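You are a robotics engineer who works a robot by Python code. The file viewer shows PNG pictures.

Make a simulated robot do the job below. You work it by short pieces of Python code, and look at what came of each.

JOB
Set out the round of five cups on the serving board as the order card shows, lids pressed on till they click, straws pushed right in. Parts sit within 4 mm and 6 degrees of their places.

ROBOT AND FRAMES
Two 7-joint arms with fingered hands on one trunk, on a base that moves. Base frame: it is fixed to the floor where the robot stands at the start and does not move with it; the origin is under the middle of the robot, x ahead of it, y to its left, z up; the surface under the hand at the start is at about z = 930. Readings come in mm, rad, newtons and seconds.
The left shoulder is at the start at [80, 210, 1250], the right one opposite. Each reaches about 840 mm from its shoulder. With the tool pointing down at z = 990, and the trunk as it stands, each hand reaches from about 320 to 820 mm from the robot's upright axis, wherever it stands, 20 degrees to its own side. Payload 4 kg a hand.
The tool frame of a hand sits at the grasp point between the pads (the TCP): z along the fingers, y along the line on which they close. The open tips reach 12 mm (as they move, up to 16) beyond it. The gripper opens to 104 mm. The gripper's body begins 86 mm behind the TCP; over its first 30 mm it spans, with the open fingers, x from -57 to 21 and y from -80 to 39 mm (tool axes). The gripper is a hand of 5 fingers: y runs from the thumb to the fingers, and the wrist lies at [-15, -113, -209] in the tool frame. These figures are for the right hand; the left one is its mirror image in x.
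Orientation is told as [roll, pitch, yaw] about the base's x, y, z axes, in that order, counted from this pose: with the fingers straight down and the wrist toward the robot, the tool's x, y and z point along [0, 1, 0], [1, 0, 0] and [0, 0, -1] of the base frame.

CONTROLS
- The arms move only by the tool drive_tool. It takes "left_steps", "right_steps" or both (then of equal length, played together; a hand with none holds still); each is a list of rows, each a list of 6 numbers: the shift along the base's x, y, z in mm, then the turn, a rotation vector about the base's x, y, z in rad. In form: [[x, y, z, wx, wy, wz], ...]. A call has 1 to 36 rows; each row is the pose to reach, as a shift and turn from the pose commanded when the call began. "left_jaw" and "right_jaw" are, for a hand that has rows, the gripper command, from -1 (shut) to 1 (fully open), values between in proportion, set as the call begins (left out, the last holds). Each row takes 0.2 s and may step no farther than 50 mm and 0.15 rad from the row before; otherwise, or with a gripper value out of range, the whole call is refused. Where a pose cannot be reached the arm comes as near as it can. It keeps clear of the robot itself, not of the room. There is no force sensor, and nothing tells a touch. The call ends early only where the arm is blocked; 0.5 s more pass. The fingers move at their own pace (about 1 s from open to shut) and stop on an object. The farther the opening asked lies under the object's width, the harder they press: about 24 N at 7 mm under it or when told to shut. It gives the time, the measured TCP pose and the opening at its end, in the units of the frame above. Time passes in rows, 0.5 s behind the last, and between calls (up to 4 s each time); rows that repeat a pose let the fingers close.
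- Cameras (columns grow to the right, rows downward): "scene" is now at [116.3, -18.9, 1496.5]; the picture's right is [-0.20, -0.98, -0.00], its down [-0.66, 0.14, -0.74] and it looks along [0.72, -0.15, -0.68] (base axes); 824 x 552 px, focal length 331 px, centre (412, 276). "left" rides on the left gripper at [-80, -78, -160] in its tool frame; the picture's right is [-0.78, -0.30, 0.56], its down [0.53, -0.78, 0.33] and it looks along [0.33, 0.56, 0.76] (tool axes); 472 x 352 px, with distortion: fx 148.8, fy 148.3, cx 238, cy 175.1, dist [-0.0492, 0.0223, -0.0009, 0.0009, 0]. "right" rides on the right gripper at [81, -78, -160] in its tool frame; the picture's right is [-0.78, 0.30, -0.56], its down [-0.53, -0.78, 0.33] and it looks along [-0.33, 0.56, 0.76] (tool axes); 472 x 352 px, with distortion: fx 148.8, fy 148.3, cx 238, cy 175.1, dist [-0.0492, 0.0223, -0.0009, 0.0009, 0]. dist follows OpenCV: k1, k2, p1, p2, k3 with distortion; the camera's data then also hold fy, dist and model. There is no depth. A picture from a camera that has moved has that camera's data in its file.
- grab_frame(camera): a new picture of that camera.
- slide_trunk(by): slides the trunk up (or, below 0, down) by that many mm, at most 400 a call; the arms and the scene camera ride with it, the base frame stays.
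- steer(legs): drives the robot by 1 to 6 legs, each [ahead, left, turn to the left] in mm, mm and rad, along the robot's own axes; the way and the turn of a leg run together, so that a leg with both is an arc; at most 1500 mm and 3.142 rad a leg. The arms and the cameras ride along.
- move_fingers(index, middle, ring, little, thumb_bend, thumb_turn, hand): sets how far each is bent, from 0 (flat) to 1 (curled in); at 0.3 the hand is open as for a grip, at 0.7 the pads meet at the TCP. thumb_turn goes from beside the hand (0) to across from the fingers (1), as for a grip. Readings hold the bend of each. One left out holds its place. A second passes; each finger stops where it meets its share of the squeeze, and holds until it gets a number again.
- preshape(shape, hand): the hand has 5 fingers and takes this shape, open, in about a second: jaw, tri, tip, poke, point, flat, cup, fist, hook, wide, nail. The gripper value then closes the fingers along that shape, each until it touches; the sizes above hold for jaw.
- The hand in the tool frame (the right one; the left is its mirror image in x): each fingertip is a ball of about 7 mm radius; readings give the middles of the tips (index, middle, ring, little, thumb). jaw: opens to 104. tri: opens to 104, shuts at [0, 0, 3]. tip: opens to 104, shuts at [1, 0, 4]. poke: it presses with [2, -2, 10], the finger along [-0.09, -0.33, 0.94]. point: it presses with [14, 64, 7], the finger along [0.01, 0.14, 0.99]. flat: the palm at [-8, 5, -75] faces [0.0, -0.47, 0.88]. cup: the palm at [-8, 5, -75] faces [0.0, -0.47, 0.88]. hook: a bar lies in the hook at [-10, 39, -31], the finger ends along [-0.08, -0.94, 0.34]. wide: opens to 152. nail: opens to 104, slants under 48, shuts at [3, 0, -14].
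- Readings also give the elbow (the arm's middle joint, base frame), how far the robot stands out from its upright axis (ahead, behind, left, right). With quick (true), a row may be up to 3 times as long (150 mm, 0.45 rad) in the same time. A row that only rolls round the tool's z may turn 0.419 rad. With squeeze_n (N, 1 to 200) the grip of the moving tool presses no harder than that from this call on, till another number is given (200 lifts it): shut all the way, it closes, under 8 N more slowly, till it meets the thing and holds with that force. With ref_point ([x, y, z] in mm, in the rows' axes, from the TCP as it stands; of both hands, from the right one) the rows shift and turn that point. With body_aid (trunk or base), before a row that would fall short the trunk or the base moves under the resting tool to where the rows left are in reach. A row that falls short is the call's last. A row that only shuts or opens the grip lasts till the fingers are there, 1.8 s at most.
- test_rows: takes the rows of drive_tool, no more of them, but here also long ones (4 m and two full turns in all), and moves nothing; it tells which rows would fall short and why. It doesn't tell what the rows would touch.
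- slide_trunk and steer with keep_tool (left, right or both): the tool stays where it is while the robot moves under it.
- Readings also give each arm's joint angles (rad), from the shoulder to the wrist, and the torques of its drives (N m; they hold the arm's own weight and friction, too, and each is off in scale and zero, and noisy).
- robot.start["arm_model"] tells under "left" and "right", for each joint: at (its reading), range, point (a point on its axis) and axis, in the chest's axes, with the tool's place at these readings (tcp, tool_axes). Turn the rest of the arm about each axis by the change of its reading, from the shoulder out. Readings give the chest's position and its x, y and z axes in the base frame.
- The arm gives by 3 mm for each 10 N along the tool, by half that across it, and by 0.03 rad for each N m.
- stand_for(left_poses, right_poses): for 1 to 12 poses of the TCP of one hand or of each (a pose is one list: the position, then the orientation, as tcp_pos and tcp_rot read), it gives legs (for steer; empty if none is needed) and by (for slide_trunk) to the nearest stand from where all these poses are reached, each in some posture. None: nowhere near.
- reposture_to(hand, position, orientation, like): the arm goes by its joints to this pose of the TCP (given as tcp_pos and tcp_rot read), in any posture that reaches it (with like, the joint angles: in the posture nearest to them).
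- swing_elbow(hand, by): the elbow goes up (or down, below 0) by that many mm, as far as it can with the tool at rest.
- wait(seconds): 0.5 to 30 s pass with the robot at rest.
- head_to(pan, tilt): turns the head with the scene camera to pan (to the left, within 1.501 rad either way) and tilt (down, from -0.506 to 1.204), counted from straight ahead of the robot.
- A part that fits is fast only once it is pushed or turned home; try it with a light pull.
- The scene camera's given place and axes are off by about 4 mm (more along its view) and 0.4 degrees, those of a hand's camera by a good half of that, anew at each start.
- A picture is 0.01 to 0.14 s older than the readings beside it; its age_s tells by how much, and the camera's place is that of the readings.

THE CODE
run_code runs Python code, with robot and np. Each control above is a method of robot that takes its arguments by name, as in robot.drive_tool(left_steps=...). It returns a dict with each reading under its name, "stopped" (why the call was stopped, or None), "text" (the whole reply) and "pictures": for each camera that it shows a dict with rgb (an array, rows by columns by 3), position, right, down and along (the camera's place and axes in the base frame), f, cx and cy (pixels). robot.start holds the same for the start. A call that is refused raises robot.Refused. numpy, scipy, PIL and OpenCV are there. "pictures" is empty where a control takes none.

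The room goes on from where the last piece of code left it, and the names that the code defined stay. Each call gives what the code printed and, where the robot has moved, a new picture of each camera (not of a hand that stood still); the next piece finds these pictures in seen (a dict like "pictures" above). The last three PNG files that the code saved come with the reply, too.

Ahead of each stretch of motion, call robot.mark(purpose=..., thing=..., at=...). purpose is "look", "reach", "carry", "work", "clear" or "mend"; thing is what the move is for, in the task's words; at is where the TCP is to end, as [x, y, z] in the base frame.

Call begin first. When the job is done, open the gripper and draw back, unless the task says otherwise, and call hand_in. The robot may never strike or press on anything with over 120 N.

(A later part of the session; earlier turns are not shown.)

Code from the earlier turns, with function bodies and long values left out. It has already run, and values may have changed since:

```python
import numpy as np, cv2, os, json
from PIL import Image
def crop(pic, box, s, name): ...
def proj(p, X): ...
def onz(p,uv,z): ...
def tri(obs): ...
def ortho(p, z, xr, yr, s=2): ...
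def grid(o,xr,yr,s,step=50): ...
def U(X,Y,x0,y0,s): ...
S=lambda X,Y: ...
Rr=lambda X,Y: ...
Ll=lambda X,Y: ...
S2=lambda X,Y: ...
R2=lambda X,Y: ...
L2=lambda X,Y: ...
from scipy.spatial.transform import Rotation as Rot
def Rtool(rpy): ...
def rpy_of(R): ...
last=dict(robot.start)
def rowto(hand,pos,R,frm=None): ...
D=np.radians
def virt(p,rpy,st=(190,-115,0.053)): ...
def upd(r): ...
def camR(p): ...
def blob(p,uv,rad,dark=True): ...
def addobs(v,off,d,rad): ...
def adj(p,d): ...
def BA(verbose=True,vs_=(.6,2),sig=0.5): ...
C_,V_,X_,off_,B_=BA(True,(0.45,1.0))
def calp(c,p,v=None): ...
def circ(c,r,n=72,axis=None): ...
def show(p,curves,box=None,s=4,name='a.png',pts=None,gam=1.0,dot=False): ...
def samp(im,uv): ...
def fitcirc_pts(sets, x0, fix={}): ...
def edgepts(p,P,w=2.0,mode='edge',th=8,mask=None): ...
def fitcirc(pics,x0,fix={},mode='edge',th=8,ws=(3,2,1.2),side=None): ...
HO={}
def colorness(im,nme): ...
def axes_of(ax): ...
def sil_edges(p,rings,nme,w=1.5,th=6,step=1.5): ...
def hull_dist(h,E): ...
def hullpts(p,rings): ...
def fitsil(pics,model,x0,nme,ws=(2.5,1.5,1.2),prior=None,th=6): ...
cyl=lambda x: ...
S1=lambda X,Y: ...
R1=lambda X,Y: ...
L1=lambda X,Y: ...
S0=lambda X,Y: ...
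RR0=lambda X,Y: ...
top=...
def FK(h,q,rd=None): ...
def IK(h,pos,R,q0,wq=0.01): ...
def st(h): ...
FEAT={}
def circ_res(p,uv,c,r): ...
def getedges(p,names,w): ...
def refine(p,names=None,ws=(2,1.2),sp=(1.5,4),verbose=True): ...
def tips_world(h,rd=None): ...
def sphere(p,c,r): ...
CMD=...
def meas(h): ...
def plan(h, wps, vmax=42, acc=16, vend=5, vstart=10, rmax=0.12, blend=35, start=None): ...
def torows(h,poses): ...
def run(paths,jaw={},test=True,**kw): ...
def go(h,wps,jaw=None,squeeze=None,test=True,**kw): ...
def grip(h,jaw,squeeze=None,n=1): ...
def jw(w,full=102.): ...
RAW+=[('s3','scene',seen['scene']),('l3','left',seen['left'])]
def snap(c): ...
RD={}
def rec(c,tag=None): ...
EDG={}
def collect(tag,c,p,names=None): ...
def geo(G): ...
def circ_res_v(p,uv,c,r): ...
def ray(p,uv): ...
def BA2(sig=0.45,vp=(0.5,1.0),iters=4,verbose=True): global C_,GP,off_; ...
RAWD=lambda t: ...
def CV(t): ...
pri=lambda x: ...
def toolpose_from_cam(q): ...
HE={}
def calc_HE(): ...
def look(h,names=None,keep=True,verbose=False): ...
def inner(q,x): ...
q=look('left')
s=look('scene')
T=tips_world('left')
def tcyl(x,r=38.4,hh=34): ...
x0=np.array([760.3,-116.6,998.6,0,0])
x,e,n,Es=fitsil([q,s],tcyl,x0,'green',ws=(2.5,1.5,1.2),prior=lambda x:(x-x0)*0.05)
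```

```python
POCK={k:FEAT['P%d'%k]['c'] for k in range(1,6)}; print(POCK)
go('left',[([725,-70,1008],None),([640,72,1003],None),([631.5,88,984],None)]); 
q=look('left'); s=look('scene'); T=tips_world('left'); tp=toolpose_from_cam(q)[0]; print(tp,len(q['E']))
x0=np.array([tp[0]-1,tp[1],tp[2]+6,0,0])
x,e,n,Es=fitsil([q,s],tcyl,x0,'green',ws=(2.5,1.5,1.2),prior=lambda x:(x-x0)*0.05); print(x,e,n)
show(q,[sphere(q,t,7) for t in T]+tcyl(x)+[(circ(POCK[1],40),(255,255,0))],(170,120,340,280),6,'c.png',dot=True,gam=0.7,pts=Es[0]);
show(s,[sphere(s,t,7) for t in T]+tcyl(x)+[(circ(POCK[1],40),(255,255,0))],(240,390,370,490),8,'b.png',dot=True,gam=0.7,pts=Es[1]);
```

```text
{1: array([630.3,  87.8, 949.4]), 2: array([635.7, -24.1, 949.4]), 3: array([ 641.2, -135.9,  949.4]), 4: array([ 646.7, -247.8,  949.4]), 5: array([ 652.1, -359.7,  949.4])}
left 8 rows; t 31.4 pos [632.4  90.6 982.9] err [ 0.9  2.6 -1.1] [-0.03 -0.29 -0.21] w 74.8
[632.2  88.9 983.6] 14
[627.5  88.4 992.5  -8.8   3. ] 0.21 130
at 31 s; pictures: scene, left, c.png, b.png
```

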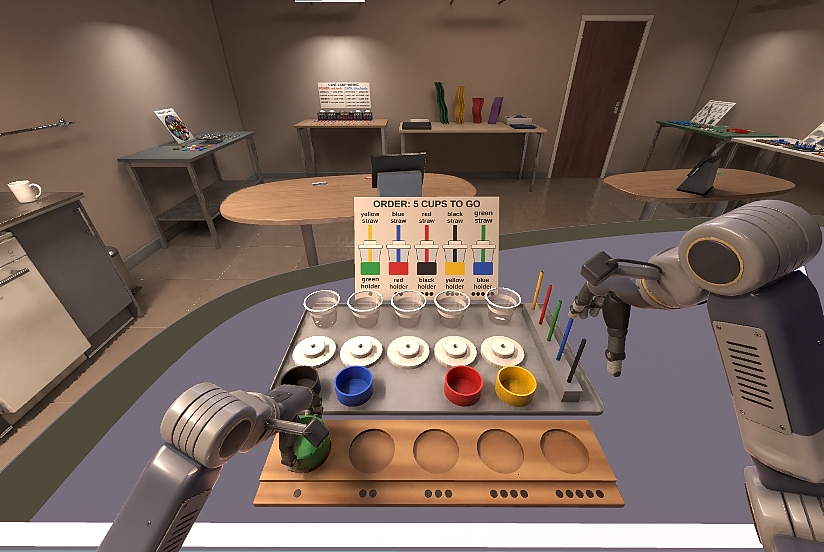

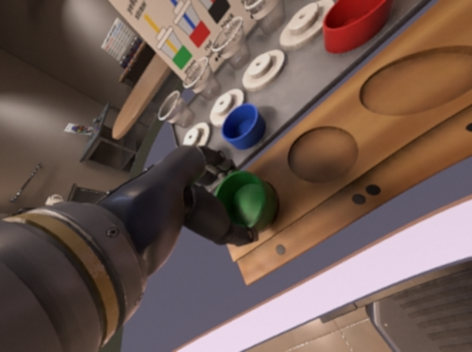

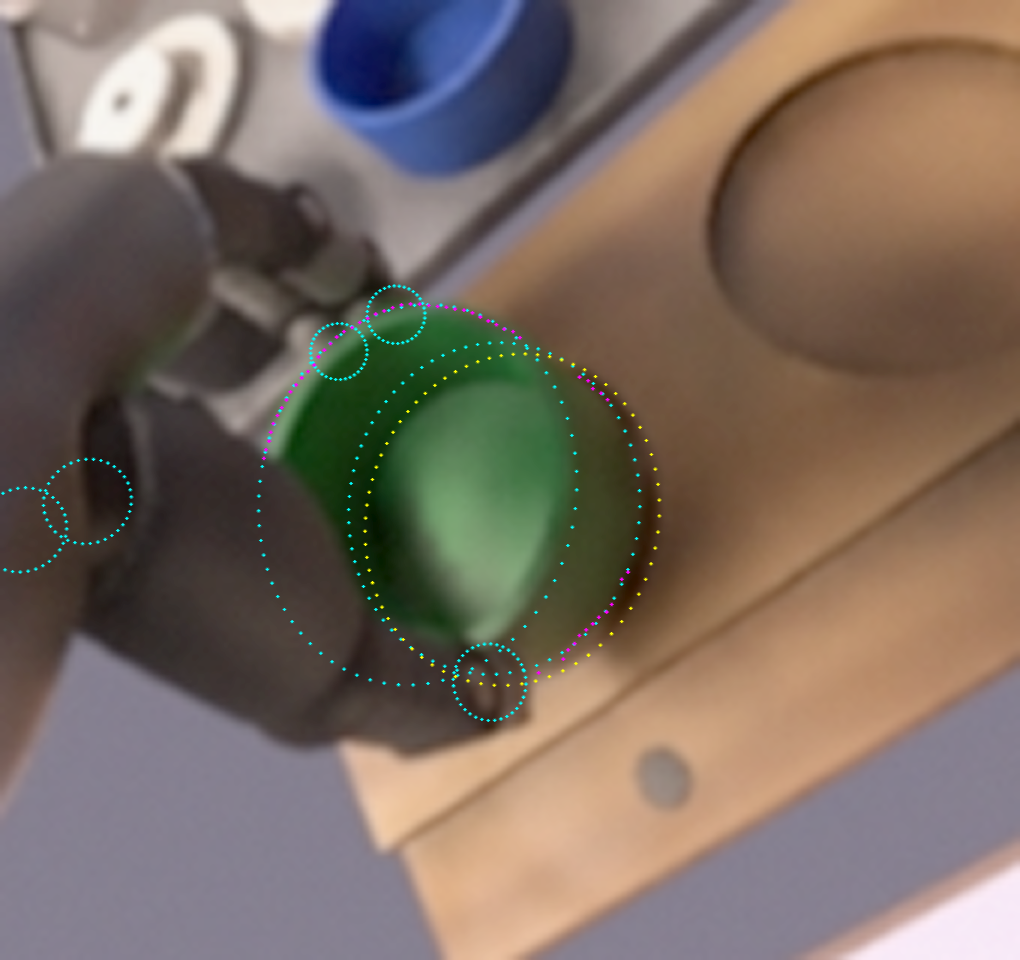

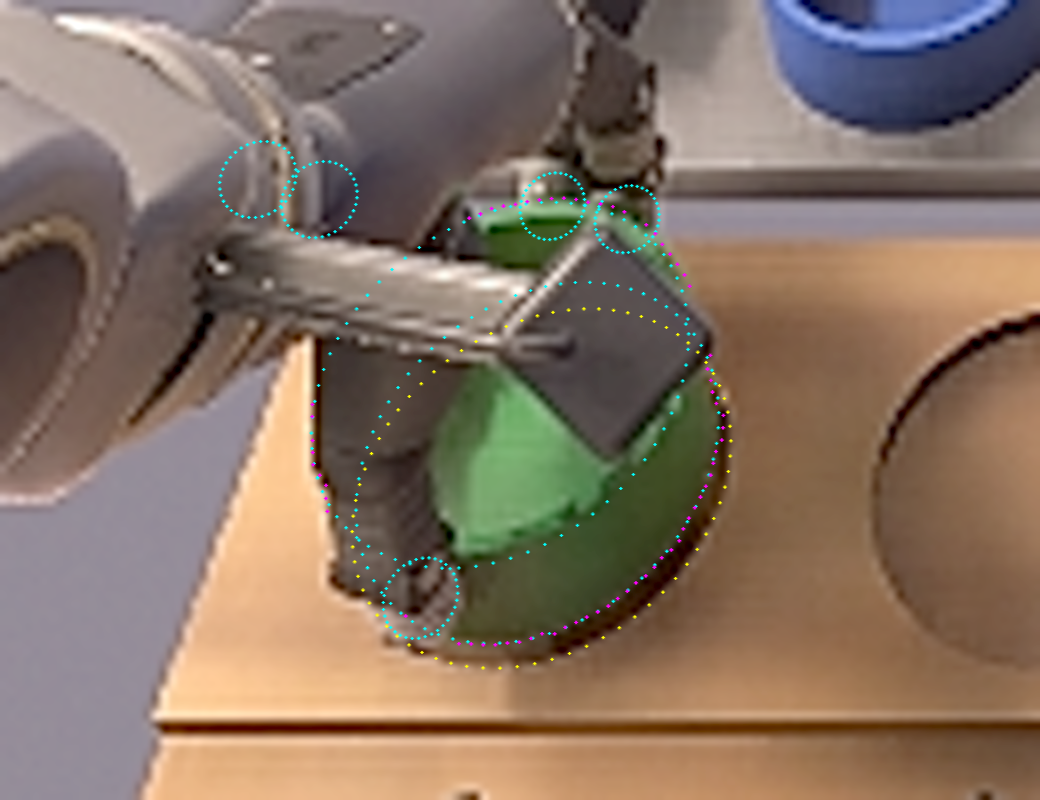

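```python
c=CMD['left'][0]+[-0.8,-1.0,0]
go('left',[([c[0],c[1],979],None),([c[0],c[1],969.5],None)],vmax=8); st('left')
q=look('left'); s=look('scene'); T=tips_world('left'); tp=toolpose_from_cam(q)[0]; print(tp,len(q['E']))
print(fitcirc([q,s],[630.3,87.8,977,35.5],fix={3:35.5},ws=(2,1.2,1.0)))
x=[630.3,87.8,977,0,0]
show(q,tcyl(x)+[(circ(POCK[1],40),(255,255,0))],(170,120,340,280),6,'c.png',dot=True,gam=0.7);
show(s,tcyl(x)+[(circ(POCK[1],40),(255,255,0))],(240,390,370,490),8,'b.png',dot=True,gam=0.7);
```

```text
left 2 rows; t 32.3 pos [630.2  87.8 971.1] err [-0.5  0.8  1.6] [-0.01 -0.11 -0.16] w 74.6
left t 32.3 pos [630.2, 87.8, 971.1] rot [ 0.   -0.11 -5.16] w 74.6 elbow [320.4, 231.0, 982.4] chest z 1248.3
   tips [[-9.1, 42.6, 4.5], [8.7, 42.9, 3.8], [24.7, -5.4, -65.1], [36.8, -5.3, -69.0], [-0.1, -43.9, 4.0]] bend [0.43, 0.43, 1.0, 1.0, 0.41, 0.99]
   q [0.942, 0.52, -1.134, 2.084, 0.37, -1.613, 0.311] tau [-1.97, 4.17, 3.51, 1.68, -0.07, 0.12, 0.11]
[630.9  86.8 971.9] 13
(array([629.4,  86.8, 978.7,  35.5]), np.float64(0.17), 76)
at 32 s; pictures: scene, left, c.png, b.png
```

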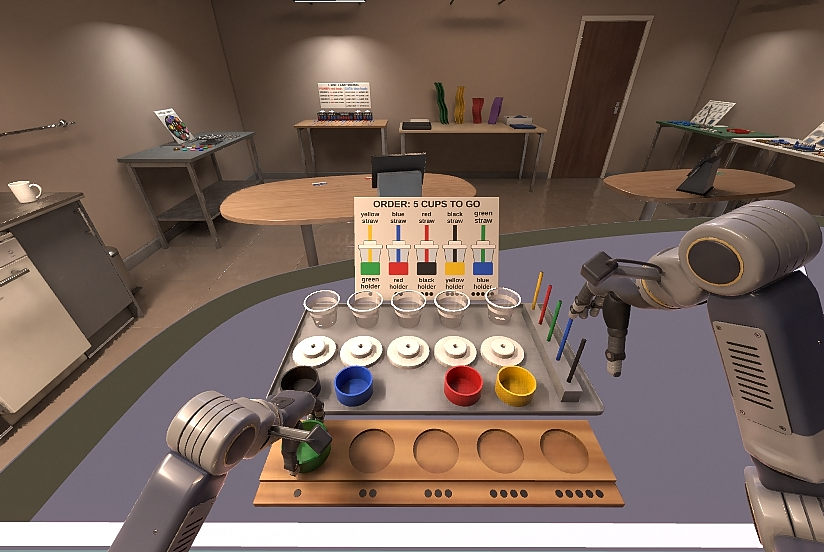

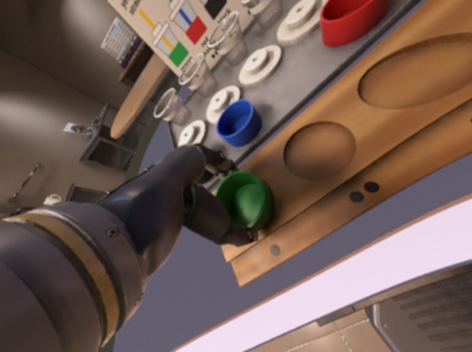

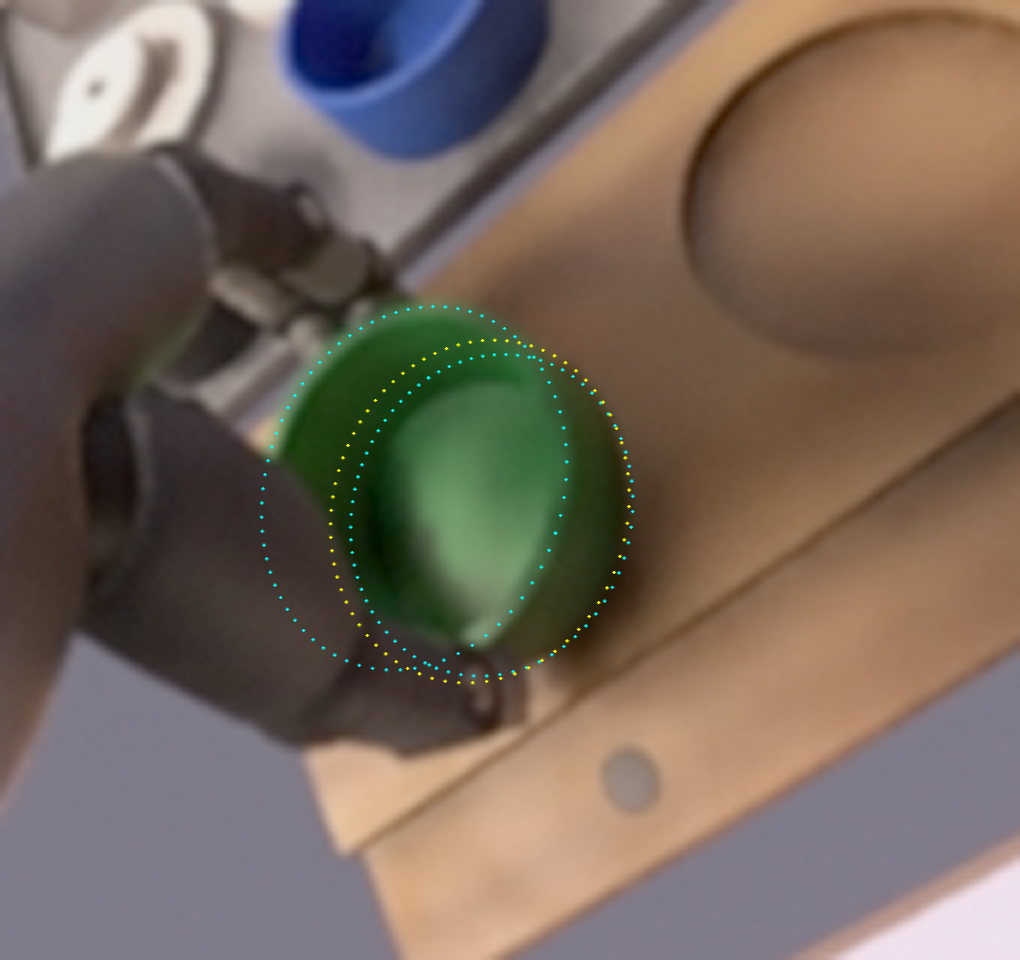

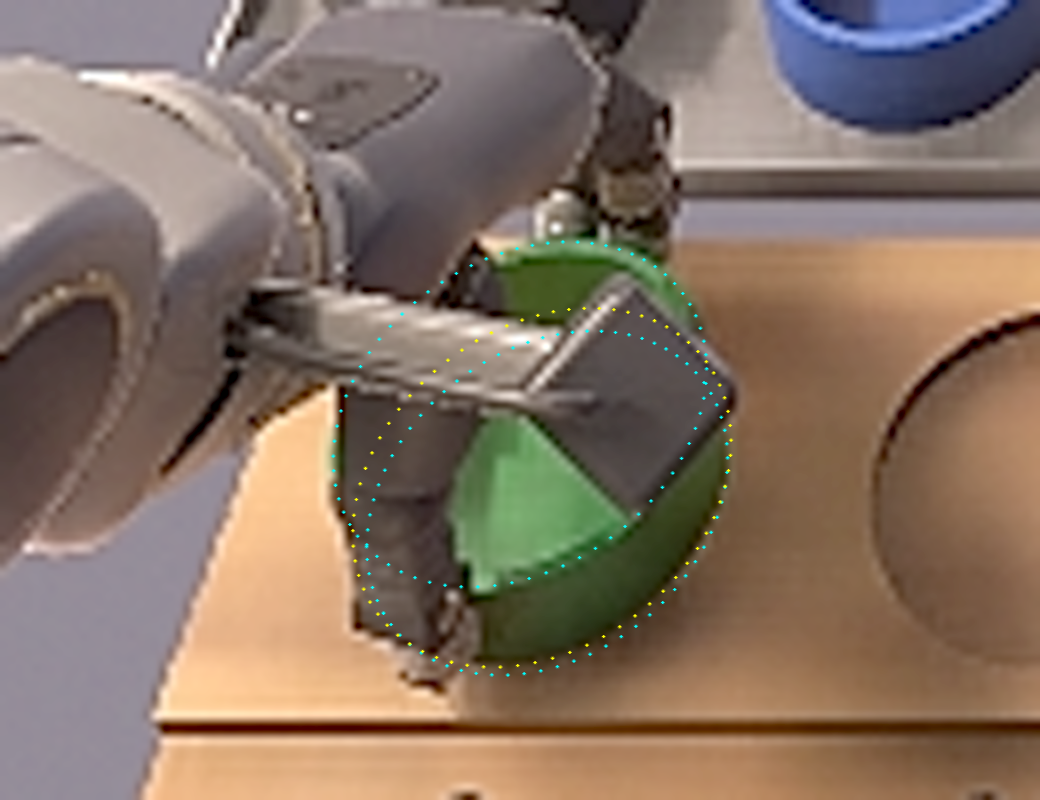

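```python
def hold(h,n=1): return [CMD[h]]*n
robot.mark(purpose='reach',thing='black holder',at=[762.7,145.6,964])
c=CMD['left'][0]; Rl=Rtool([0,0,D(3)])
path=hold('left')+plan('left',[([c[0],c[1],1012],None),([762.5,145.4,1012],Rl),([762.5,145.4,963],None,25)],blend=22)
run({'left':path},{'left':jw(93)}); st('left')
del FEAT['P1']
q=look('left'); s=look('scene'); tp=toolpose_from_cam(q)[0]; print(tp,len(q['E']))
print('green',fitcirc([q,s],[630.3,87.8,977,35.5],fix={3:35.5},ws=(2,1.2,1.0)))
print('black',inner(q,[762.7,145.6,970.6]))
T=tips_world('left')
show(q,[sphere(q,t,7) for t in T]+tcyl([762.7,145.6,970.6,0,0]),(170,120,340,280),6,'c.png',dot=True,gam=0.5);
```

```text
left 9 rows; t 35.3 pos [760.9 146.  962.8] err [-1.6  0.6 -0.2] [-0.07  0.23  0.09] w 93.6
left t 35.3 pos [760.9, 146.0, 962.8] rot [-0.06  0.23  3.09] w 93.6 elbow [396.6, 254.9, 1032.4] chest z 1250.4
   tips [[-9.3, 54.3, 4.8], [9.7, 55.0, 3.6], [24.8, -7.4, -54.4], [36.2, -7.4, -61.9], [-0.2, -55.2, 3.2]] bend [0.34, 0.34, 0.95, 0.96, 0.34, 0.98]
   q [0.705, 0.808, -0.932, 1.557, 0.464, -1.403, 0.356] tau [-1.46, 8.33, 5.71, 3.32, -0.29, 0.5, 0.09]
[761.4 146.2 965.1] 5
green (array([629.3,  87.5, 978.7,  35.5]), np.float64(0.13), 91)
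black (array([762.7, 145.2, 970.6,  35.5]), np.float64(0.2), 33)
at 35 s; pictures: scene, left, c.png
```

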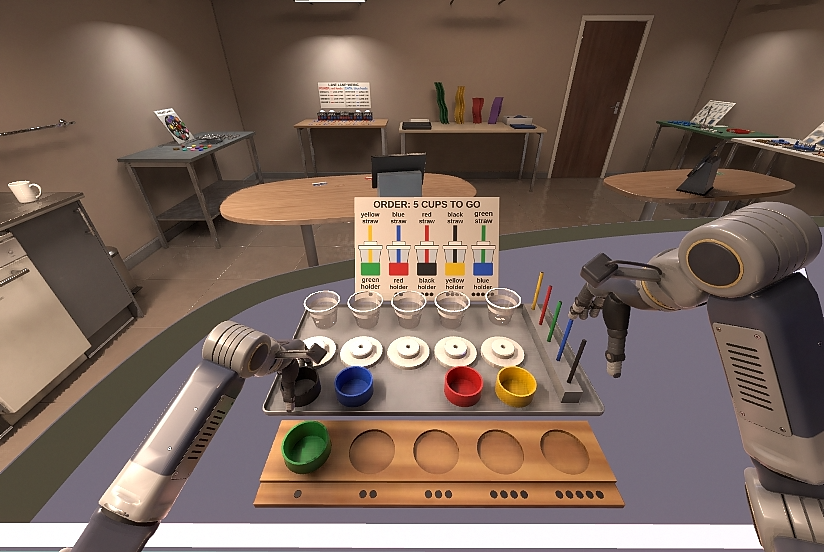

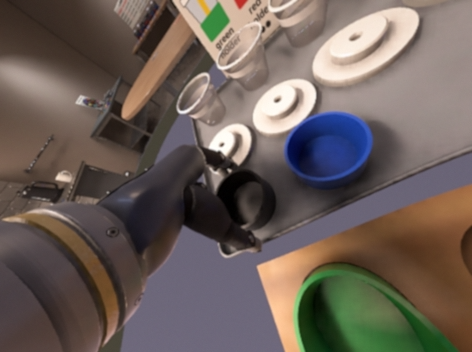

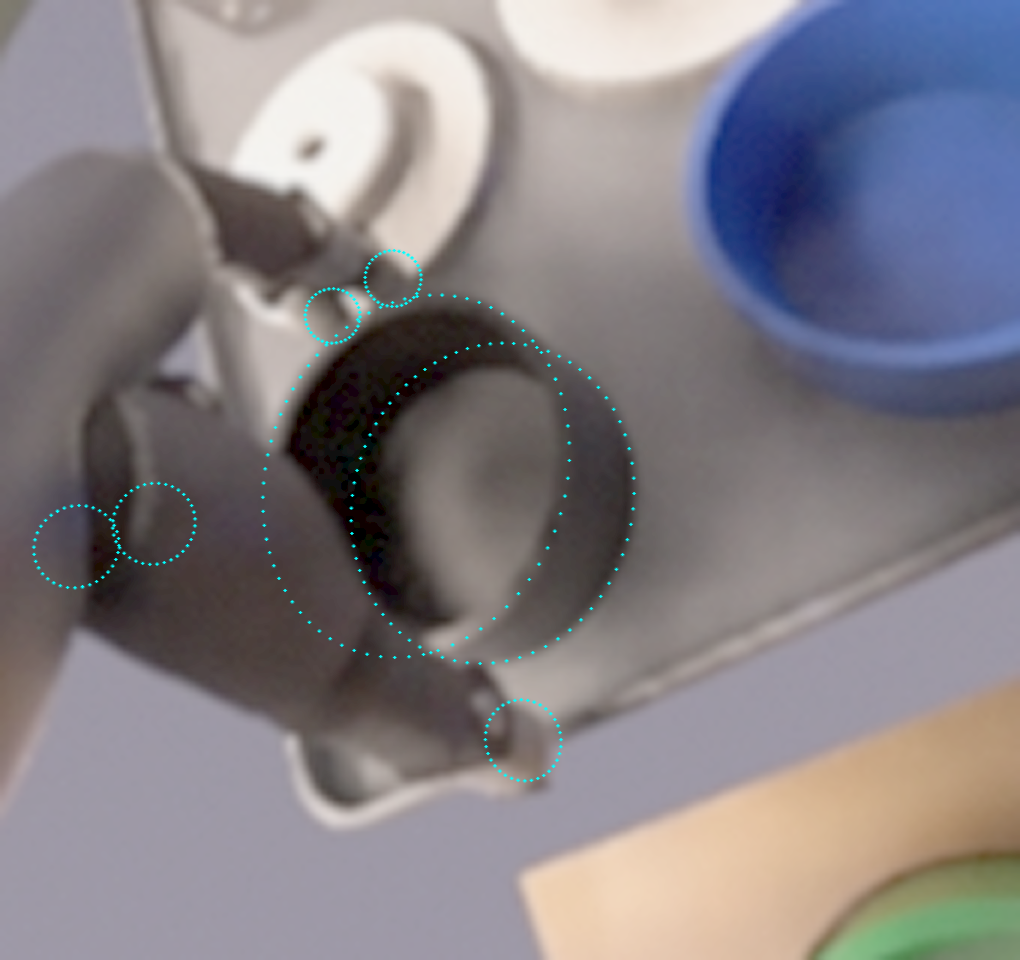

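```python
def to_cam(q,X): return camR(q).T@(np.array(X)-q['position'])
def from_cam(q,x): return camR(q)@x+q['position']
HELD={}
def grip_holder(h,c,w=70):
    grip(h,jw(w),12); 
    if not 72<last[h+'_gripper_width']<78: st(h); raise RuntimeError('width')
    q=look(h); x,e,n=inner(q,[c[0],c[1],970.6]); print('held at',x,e,n,'tcp',toolpose_from_cam(q)[0],last[h+'_fingertips'])
    if np.linalg.norm(x[:2]-c[:2])>3: raise RuntimeError('moved')
    HELD[h]=(to_cam(q,x[:3]),to_cam(q,x[:3]-[0,0,36]),q); return x
def hover_holder(h,k,yaw,c,via=None):
    p0,Rc=CMD[h]; off=Rc.T@(np.array([c[0],c[1],p0[2]])-meas(h)[0]); off[2]=0
    Rn=Rtool([0,0,D(yaw)]); t=POCK[k]-Rn@off
    go(h,[([p0[0],p0[1],1020],None)]+(via or [])+[([t[0],t[1],1020],Rn),([t[0],t[1],985],None,20)],blend=28)
    q=look(h); top=from_cam(q,HELD[h][0]); bot=from_cam(q,HELD[h][1])
    print('top',top,'bottom',bot,'pocket',POCK[k],'seen',fitcirc([q],[*top,35.5],fix={2:top[2],3:35.5},ws=(3,1.5,1.0)),len(q['E']))
    show(q,tcyl([*top,0,0],hh=36)+[(circ(POCK[k],40),(255,255,0))],(170,120,340,280) if h=='left' else (132,120,302,280),5,'c.png',dot=True,gam=0.6)
    return bot
x=grip_holder('left',[762.7,145.4])
robot.mark(purpose='carry',thing='black holder',at=[641,-136,972])
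bot=hover_holder('left',3,-15,x)
```

```text
left 1 rows; t 36.8 pos [760.9 145.8 963.1] err [-1.6  0.4  0.1] [-0.07  0.23  0.09] w 72.5
held at [761.8 142.5 970.6  35.5] 0.25 30 tcp [761.3 146.  965.2] [[-8.8, 43.4, 3.4], [9.5, 41.7, 4.7], [25.4, -7.0, -60.3], [36.2, -6.4, -66.0], [-0.2, -44.2, 2.4]]
Traceback (most recent call last):
  File "code29", line 19, in <module>
    x=grip_holder('left',[762.7,145.4])
  File "code29", line 9, in grip_holder
    if np.linalg.norm(x[:2]-c[:2])>3: raise RuntimeError('moved')
                                      ^^^^^^^^^^^^^^^^^^^^^^^^^^^
RuntimeError: moved
at 37 s; pictures: scene, left
```

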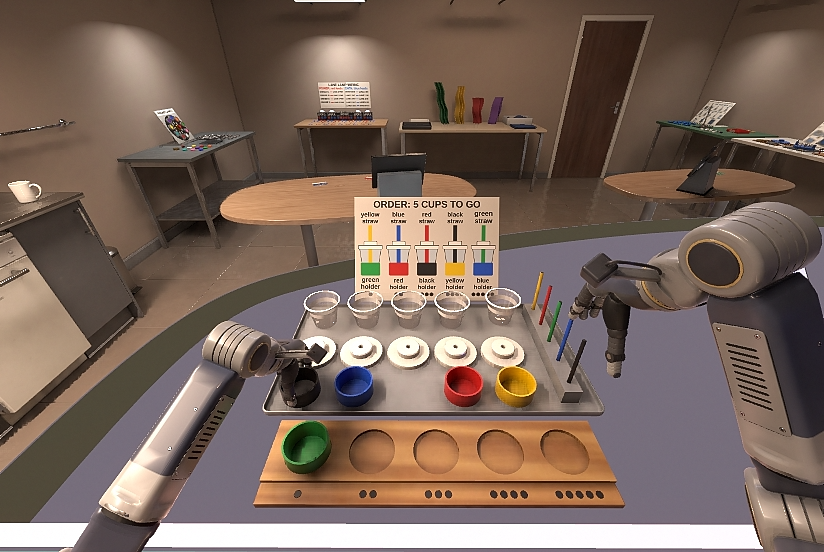

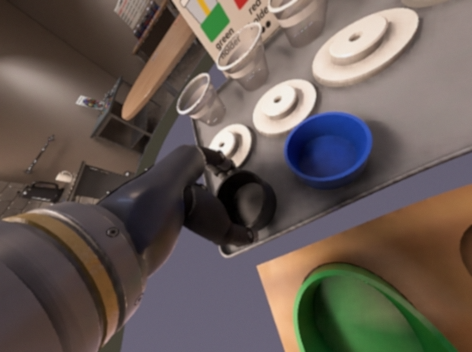

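```python
qa=CV(RAW[-1][0]); qb=look('left'); s=look('scene'); q0=CV(RAW[-5][0]); print([r[0] for r in RAW[-6:]])
print(inner(qb,[761.8,142.5,970.6]))
ims=[]
for q in (q0,qa,qb):
    ims.append(show(q,tcyl([762.7,145.4,970.6,0,0],hh=36),(190,135,300,265),4,None,dot=True,gam=0.5))
Image.fromarray(np.hstack(ims)).save('a.png')
x0=np.array([762,143,970.6,0,0])
x,e,n,Es=fitsil([qb,s],lambda x:tcyl(x,hh=36),x0,'black',ws=(2.5,1.5,1.2),prior=lambda x:(x-x0)*[.05,.05,1,.5,.5]); print(x,e,n)
show(s,tcyl([762.7,145.4,970.6,0,0],hh=36),(250,340,360,420),8,'b.png',dot=True,gam=0.6);
```

```text
['s21', 'l22', 's23', 'l24', 'l25', 's26']
(array([761.1, 142.1, 970.6,  35.5]), np.float64(0.19), 33)
[761.4 146.  970.4   2.4   2. ] 0.11 145
at 37 s; pictures: a.png, b.png
```

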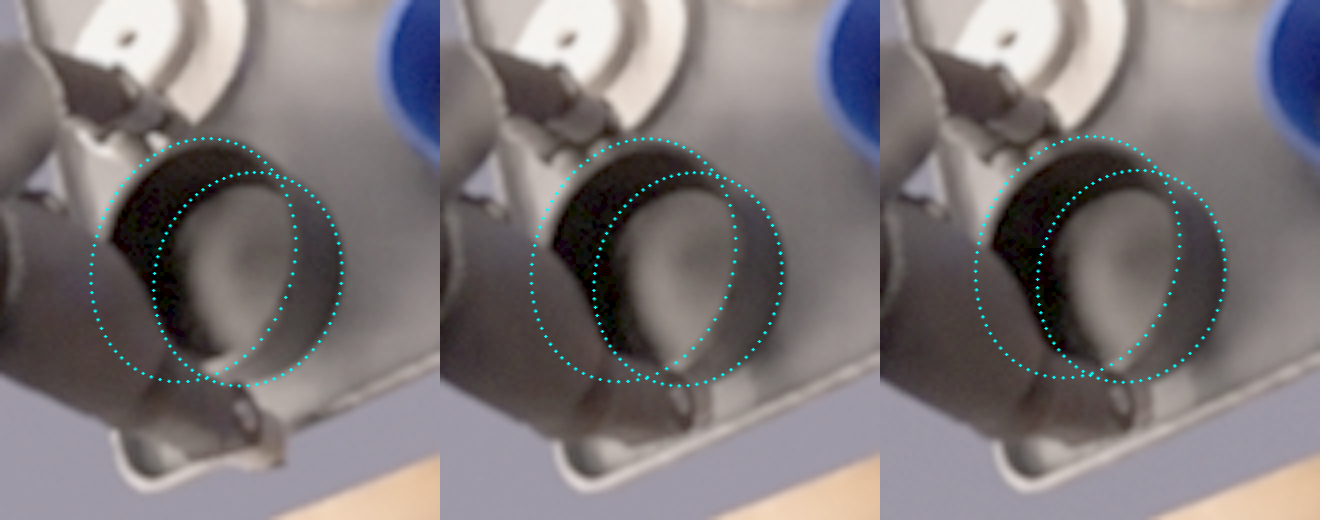

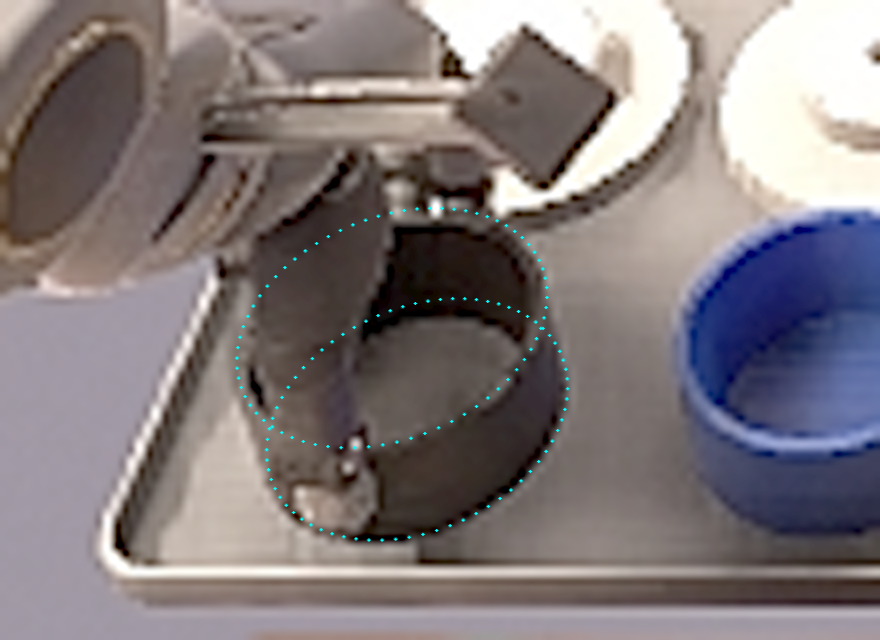

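```python
poly=np.array([(0,185),(100,200),(145,158),(185,141),(216,143),(237,163),(234,170),(216,178),(208,183),(227,204),(236,220),(257,226),(268,252),(252,257),(225,248),(195,241),(187,235),(153,292),(113,352),(0,352)])
MASK={'left':cv2.fillPoly(np.zeros((352,472),np.uint8),[poly.astype(np.int32)],1)}
pr=poly.copy(); pr[:,0]=475-pr[:,0]; MASK['right']=cv2.fillPoly(np.zeros((352,472),np.uint8),[pr.astype(np.int32)],1)
def unmask(p,E):
    if p.get('cam') in MASK and len(E) and not p.get('nomask'):
        return E[MASK[p['cam']][np.round(E[:,1]).astype(int),np.round(E[:,0]).astype(int)]==0]
    return E
_edgepts=edgepts; _sil=sil_edges
def edgepts(p,*a,**k): return unmask(p,_edgepts(p,*a,**k))
def sil_edges(p,*a,**k): return unmask(p,_sil(p,*a,**k))
def inner(q,x): return fitcirc([q] if isinstance(q,dict) else q,[x[0],x[1],x[2],35.5],fix={2:x[2],3:35.5},ws=(1.5,1.0),mode='dark_in',th=5)
print(inner(qb,[761.4,145.4,970.6]),inner([qb,s],[761.4,145.4,970.6]))
x=np.array([761.4,145.3,970.6]); HELD['left']=(to_cam(qb,x),to_cam(qb,x-[0,0,36]),qb)
robot.mark(purpose='carry',thing='black holder',at=[641,-136,972])
bot=hover_holder('left',3,-15,x)
```

```text
(array([760.5, 145.6, 970.6,  35.5]), np.float64(0.14), 13) (array([760.6, 145.5, 970.6,  35.5]), np.float64(0.13), 46)
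left 12 rows; t 39.7 pos [ 640.6 -136.2  987.3] err [-0.28 -0.88  2.3 ] [-0.11  0.03  0.05] w 71.0
top [ 639.5 -137.2  992.7] bottom [ 639.7 -137.2  956.7] pocket [ 641.2 -135.9  949.4] seen (array([ 638. , -139.9,  992.7,   35.5]), np.float64(0.33), 22) 26
at 40 s; pictures: scene, left, c.png
```

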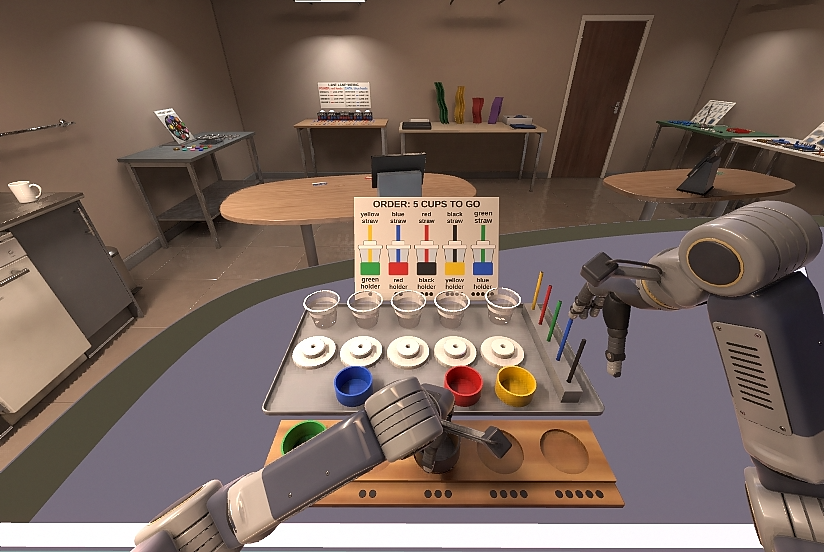

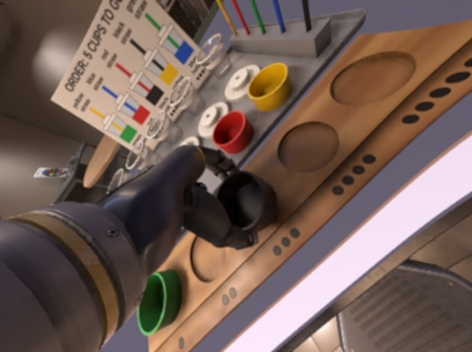

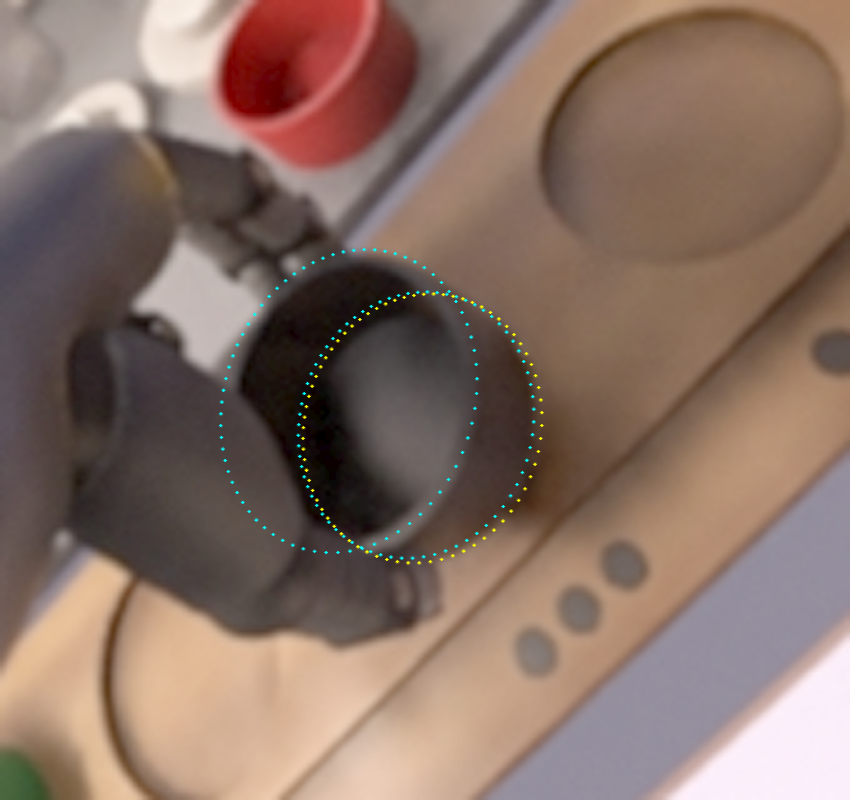

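```python
q=look('left'); s=look('scene'); st('left')
x0=np.array([639.5,-137.2,992.7,0,0])
print(inner([q],x0),inner([q,s],x0))
x,e,n,Es=fitsil([q,s],lambda x:tcyl(x,hh=36),x0,'black',ws=(2.5,1.5,1.2),prior=lambda x:(x-x0)*[.05,.05,.2,.1,.1]); print(x,e,n)
show(s,tcyl(x0,hh=36)+[(circ(POCK[3],40),(255,255,0))],(385,400,495,490),8,'b.png',dot=True,gam=0.6,pts=Es[1]);
ims=[show(qq,[],(190,135,300,265),5,None,dot=True,gam=0.5) for qq in (qb,q)]
Image.fromarray(np.hstack(ims)).save('a.png')
```

```text
left t 39.7 pos [640.6, -136.2, 987.3] rot [ -0.11   0.   -14.95] w 71.0 elbow [466.6, 156.7, 1040.7] chest z 1248.3
   tips [[-8.8, 43.4, 3.4], [8.7, 42.9, 3.5], [24.8, -5.9, -55.8], [36.2, -7.9, -62.9], [-0.5, -46.0, 3.4]] bend [0.42, 0.42, 0.96, 0.97, 0.43, 0.99]
   q [0.14, 0.831, -1.11, 1.815, 0.325, -1.665, 0.829] tau [-0.95, 7.46, 5.81, 2.81, -0.51, 0.4, 0.07]
(array([ 638.7, -135.8,  992.7,   35.5]), np.float64(0.15), 16) (array([ 638.5, -135.8,  992.7,   35.5]), np.float64(0.28), 54)
[ 636.7 -136.8  993.7   -2.9    2.9] 0.27 116
at 40 s; pictures: b.png, a.png
```

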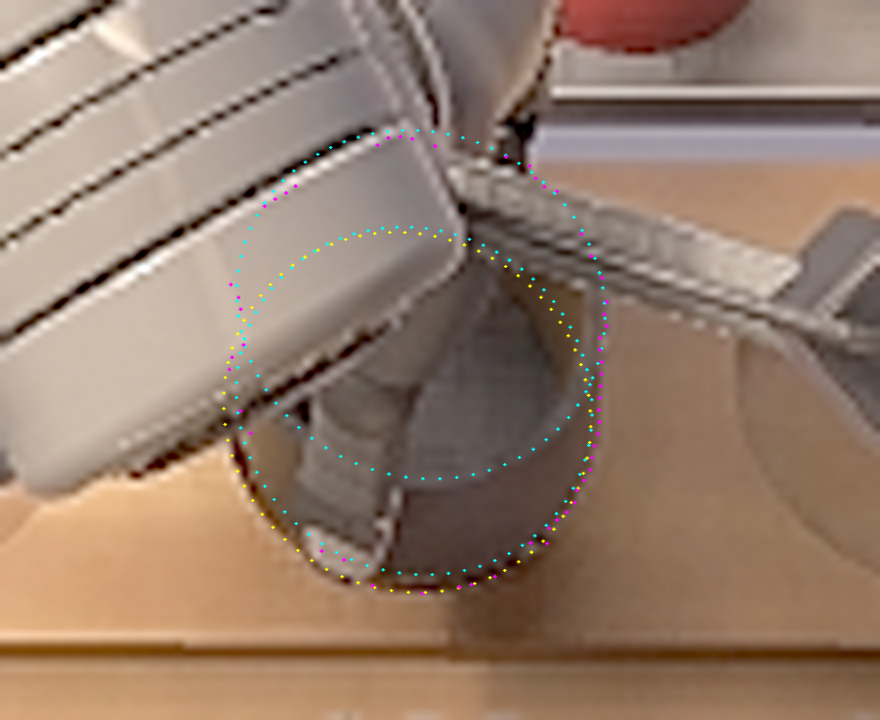

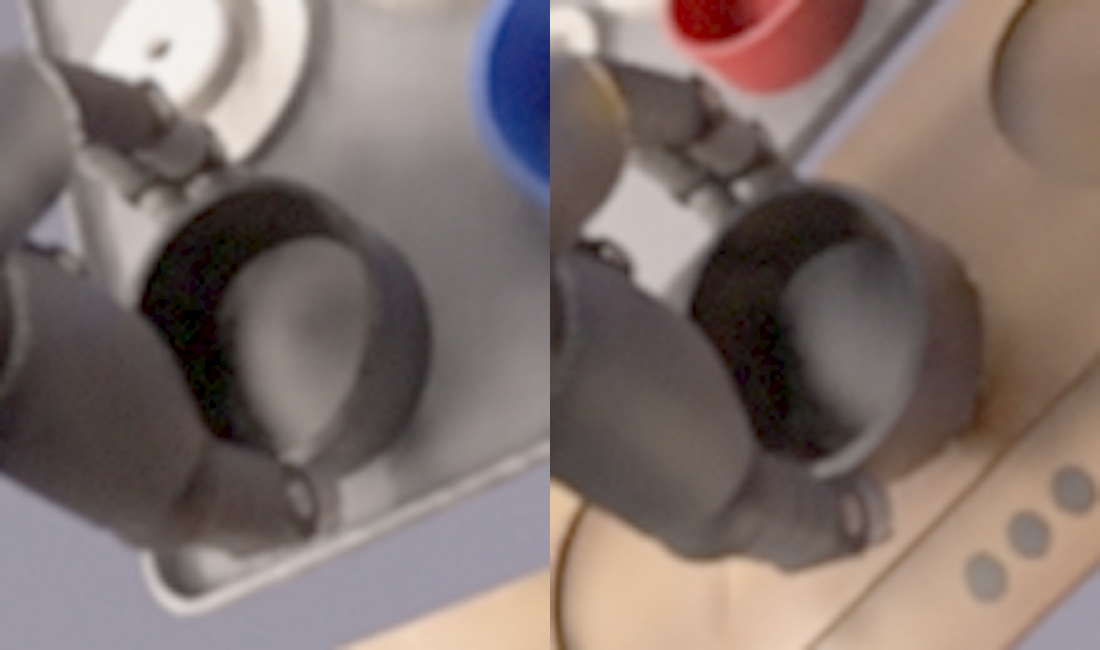

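```python
def lower_holder(h,k,d,dz):
    c=CMD[h][0]+[d[0],d[1],0]
    go(h,[([c[0],c[1],c[2]-3],None),([c[0],c[1],c[2]+dz],None)],vmax=7,blend=2)
    q=look(h); s=look('scene'); top=from_cam(q,HELD[h][0]); print('top by hand',top,'pocket',POCK[k],'seen',inner([q,s],[*POCK[k][:2],978.7]))
    a=show(q,tcyl([*POCK[k][:2],978.7,0,0],hh=29),(180,130,310,270) if h=='left' else (165,130,295,270),4,None,dot=True,gam=0.6)
    u=proj(s,POCK[k])[0]; b=show(s,tcyl([*POCK[k][:2],978.7,0,0],hh=29),(u[0]-45,u[1]-45,u[0]+45,u[1]+35),7,None,dot=True,gam=0.6)
    Image.fromarray(np.hstack([a,b[:a.shape[0]]])).save('a.png')
lower_holder('left',3,[2.5,0.4],-15)
```

```text
left 3 rows; t 40.7 pos [ 644.3 -135.4  971. ] err [ 0.92 -0.48  1.  ] [-0.11  0.03  0.05] w 74.4
top by hand [ 643.3 -136.7  976.7] pocket [ 641.2 -135.9  949.4] seen (array([ 641. , -135.6,  978.7,   35.5]), np.float64(0.26), 62)
at 41 s; pictures: scene, left, a.png
```

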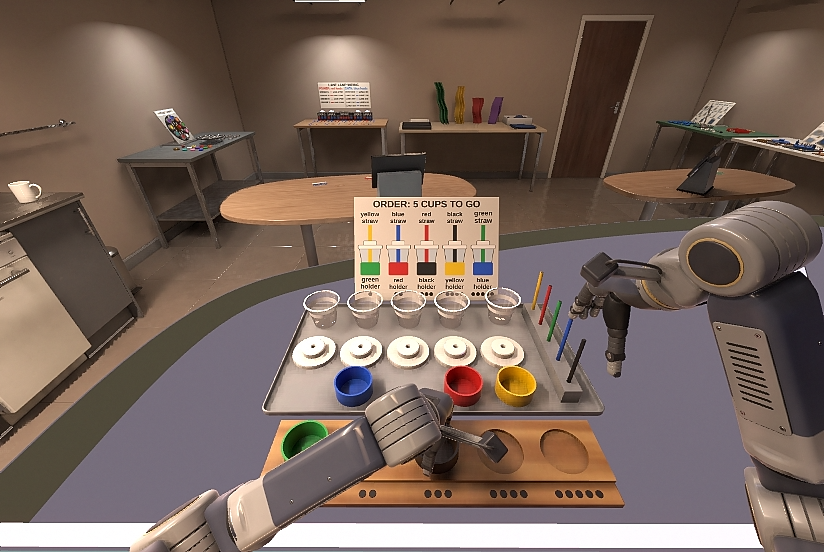

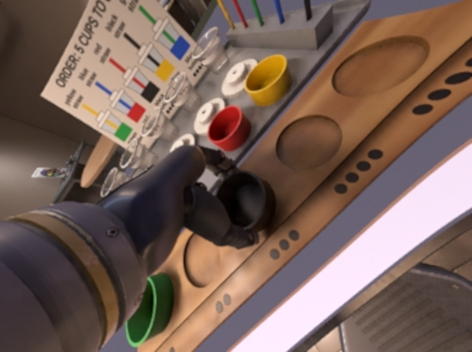

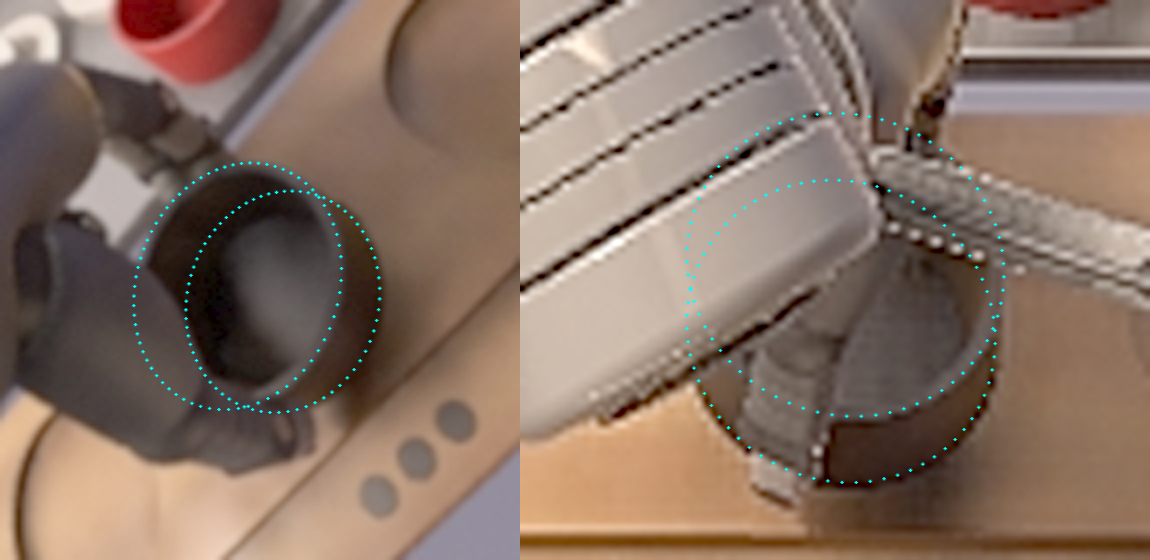

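```python
del FEAT['P3']
def reach_holder(h,c,yaw,first=True,z=963.5):
    p=CMD[h][0]; Rn=Rtool([0,0,D(yaw)])
    path=(hold(h) if first else [])+plan(h,([([p[0],p[1],1012],None)] if first else [])+[([c[0],c[1],1012],Rn),([c[0],c[1],z],None,22)],blend=22)
    run({h:path},{h:jw(93)})
    q=look(h); s=look('scene'); tp=toolpose_from_cam(q)[0]; x=inner([q],[c[0],c[1],970.6])
    print('tcp by cam',tp,len(q['E']),'holder',x,'elbow',last[h+'_elbow']); return q,s
robot.mark(purpose='reach',thing='red holder',at=[779,-193,964])
q,s=reach_holder('left',[779.1,-192.6],-20)
print('black',inner([q,s],[*POCK[3][:2],978.7]))
```

```text
left 10 rows; t 44.0 pos [ 778.7 -192.5  963.2] err [-0.4  0.1 -0.3] [0.13 0.01 0.12] w 94.4
tcp by cam [ 778.3 -193.6  964.4] 6 holder (array([ 779.9, -193. ,  970.6,   35.5]), np.float64(0.13), 21) elbow [515.2, 103.6, 1089.6]
black (array([ 641.4, -136.2,  978.7,   35.5]), np.float64(0.11), 70)
at 44 s; pictures: scene, left
```

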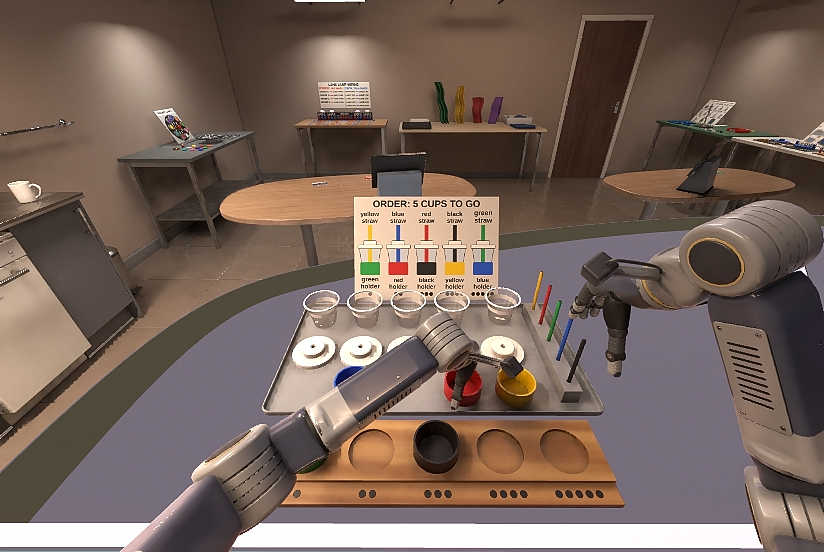

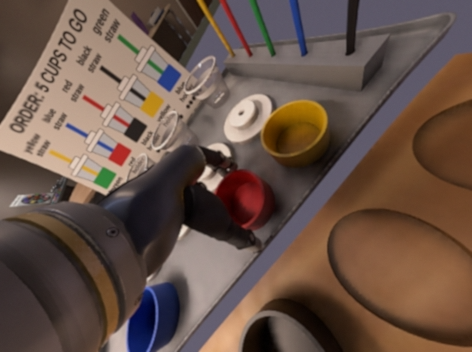

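```python
x=grip_holder('left',np.array([779.3,-193.1]))
robot.mark(purpose='carry',thing='red holder',at=[636,-24,972])
bot=hover_holder('left',2,-10,x)
q=CV(RAW[-1][0]); s=look('scene'); top=from_cam(q,HELD['left'][0]); print(inner([q],top),inner([q,s],top))
```

```text
left 1 rows; t 45.5 pos [ 778.8 -192.5  963.2] err [-0.3  0.1 -0.3] [ 0.03 -0.07  0.06] w 71.5
left t 45.5 pos [778.8, -192.5, 963.2] rot [  0.06  -0.06 -19.94] w 71.5 elbow [515.2, 103.6, 1089.6] chest z 1247.8
   tips [[-8.9, 42.8, 4.2], [9.3, 42.4, 3.8], [25.4, -7.4, -61.1], [35.1, -8.3, -65.8], [0.3, -44.5, 2.8]] bend [0.42, 0.43, 0.99, 1.0, 0.43, 0.99]
   q [-0.108, 1.056, -0.97, 1.127, 0.473, -1.26, 0.597] tau [-1.36, 11.63, 5.83, 2.86, -0.43, 0.46, 0.1]
Traceback (most recent call last):
  File "code35", line 2, in <module>
    x=grip_holder('left',np.array([779.3,-193.1]))
  File "code29", line 7, in grip_holder
    if not 72<last[h+'_gripper_width']<78: st(h); raise RuntimeError('width')
                                                  ^^^^^^^^^^^^^^^^^^^^^^^^^^^
RuntimeError: width
at 45 s; pictures: scene, left
```

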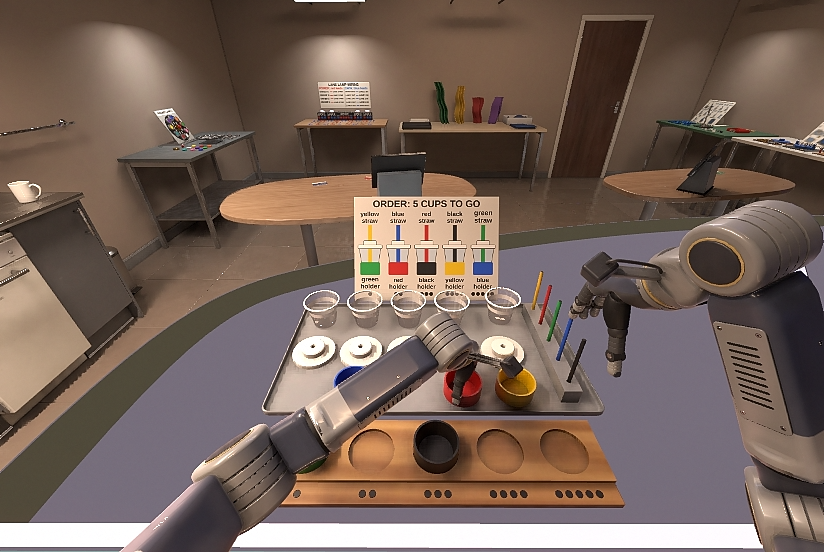

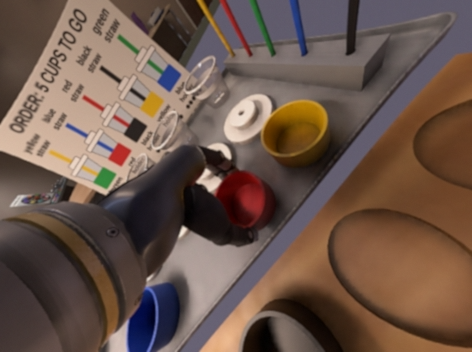

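```python
def held_holder(h,c):
    q=look(h); s=look('scene'); x,e,n=inner([q,s],[c[0],c[1],970.6]); print('held at',x,e,n,'tcp',toolpose_from_cam(q)[0],last[h+'_fingertips'])
    if np.linalg.norm(x[:2]-c[:2])>3: raise RuntimeError('moved')
    HELD[h]=(to_cam(q,x[:3]),to_cam(q,x[:3]-[0,0,36]),q); return x
def grip_holder(h,c,w=69.5):
    grip(h,jw(w),12)
    if not 70<last[h+'_gripper_width']<78: st(h); raise RuntimeError('width')
    return held_holder(h,c)
x=held_holder('left',np.array([779.3,-193.1]))
robot.mark(purpose='carry',thing='red holder',at=[636,-24,972])
bot=hover_holder('left',2,-10,x)
q=CV(RAW[-1][0]); s=look('scene'); top=from_cam(q,HELD['left'][0]); print(inner([q],top),inner([q,s],top))
```

```text
held at [ 778.1 -192.8  970.6   35.5] 0.15 63 tcp [ 778.6 -193.5  964.3] [[-8.9, 42.8, 4.2], [9.3, 42.4, 3.8], [25.4, -7.4, -61.1], [35.1, -8.3, -65.8], [0.3, -44.5, 2.8]]
left 10 rows; t 48.1 pos [637.8 -25.7 986.4] err [ 1.43 -2.08  1.4 ] [ 0.07  0.05 -0.26] w 72.8
top [637.  -24.5 994.3] bottom [636.9 -24.4 958.3] pocket [635.7 -24.1 949.4] seen (array([635.8, -24.9, 994.3,  35.5]), np.float64(0.17), 34) 18
(array([636.9, -24.6, 994.3,  35.5]), np.float64(0.2), 33) (array([636.7, -24.7, 994.3,  35.5]), np.float64(0.29), 76)
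at 48 s; pictures: scene, left, c.png
```

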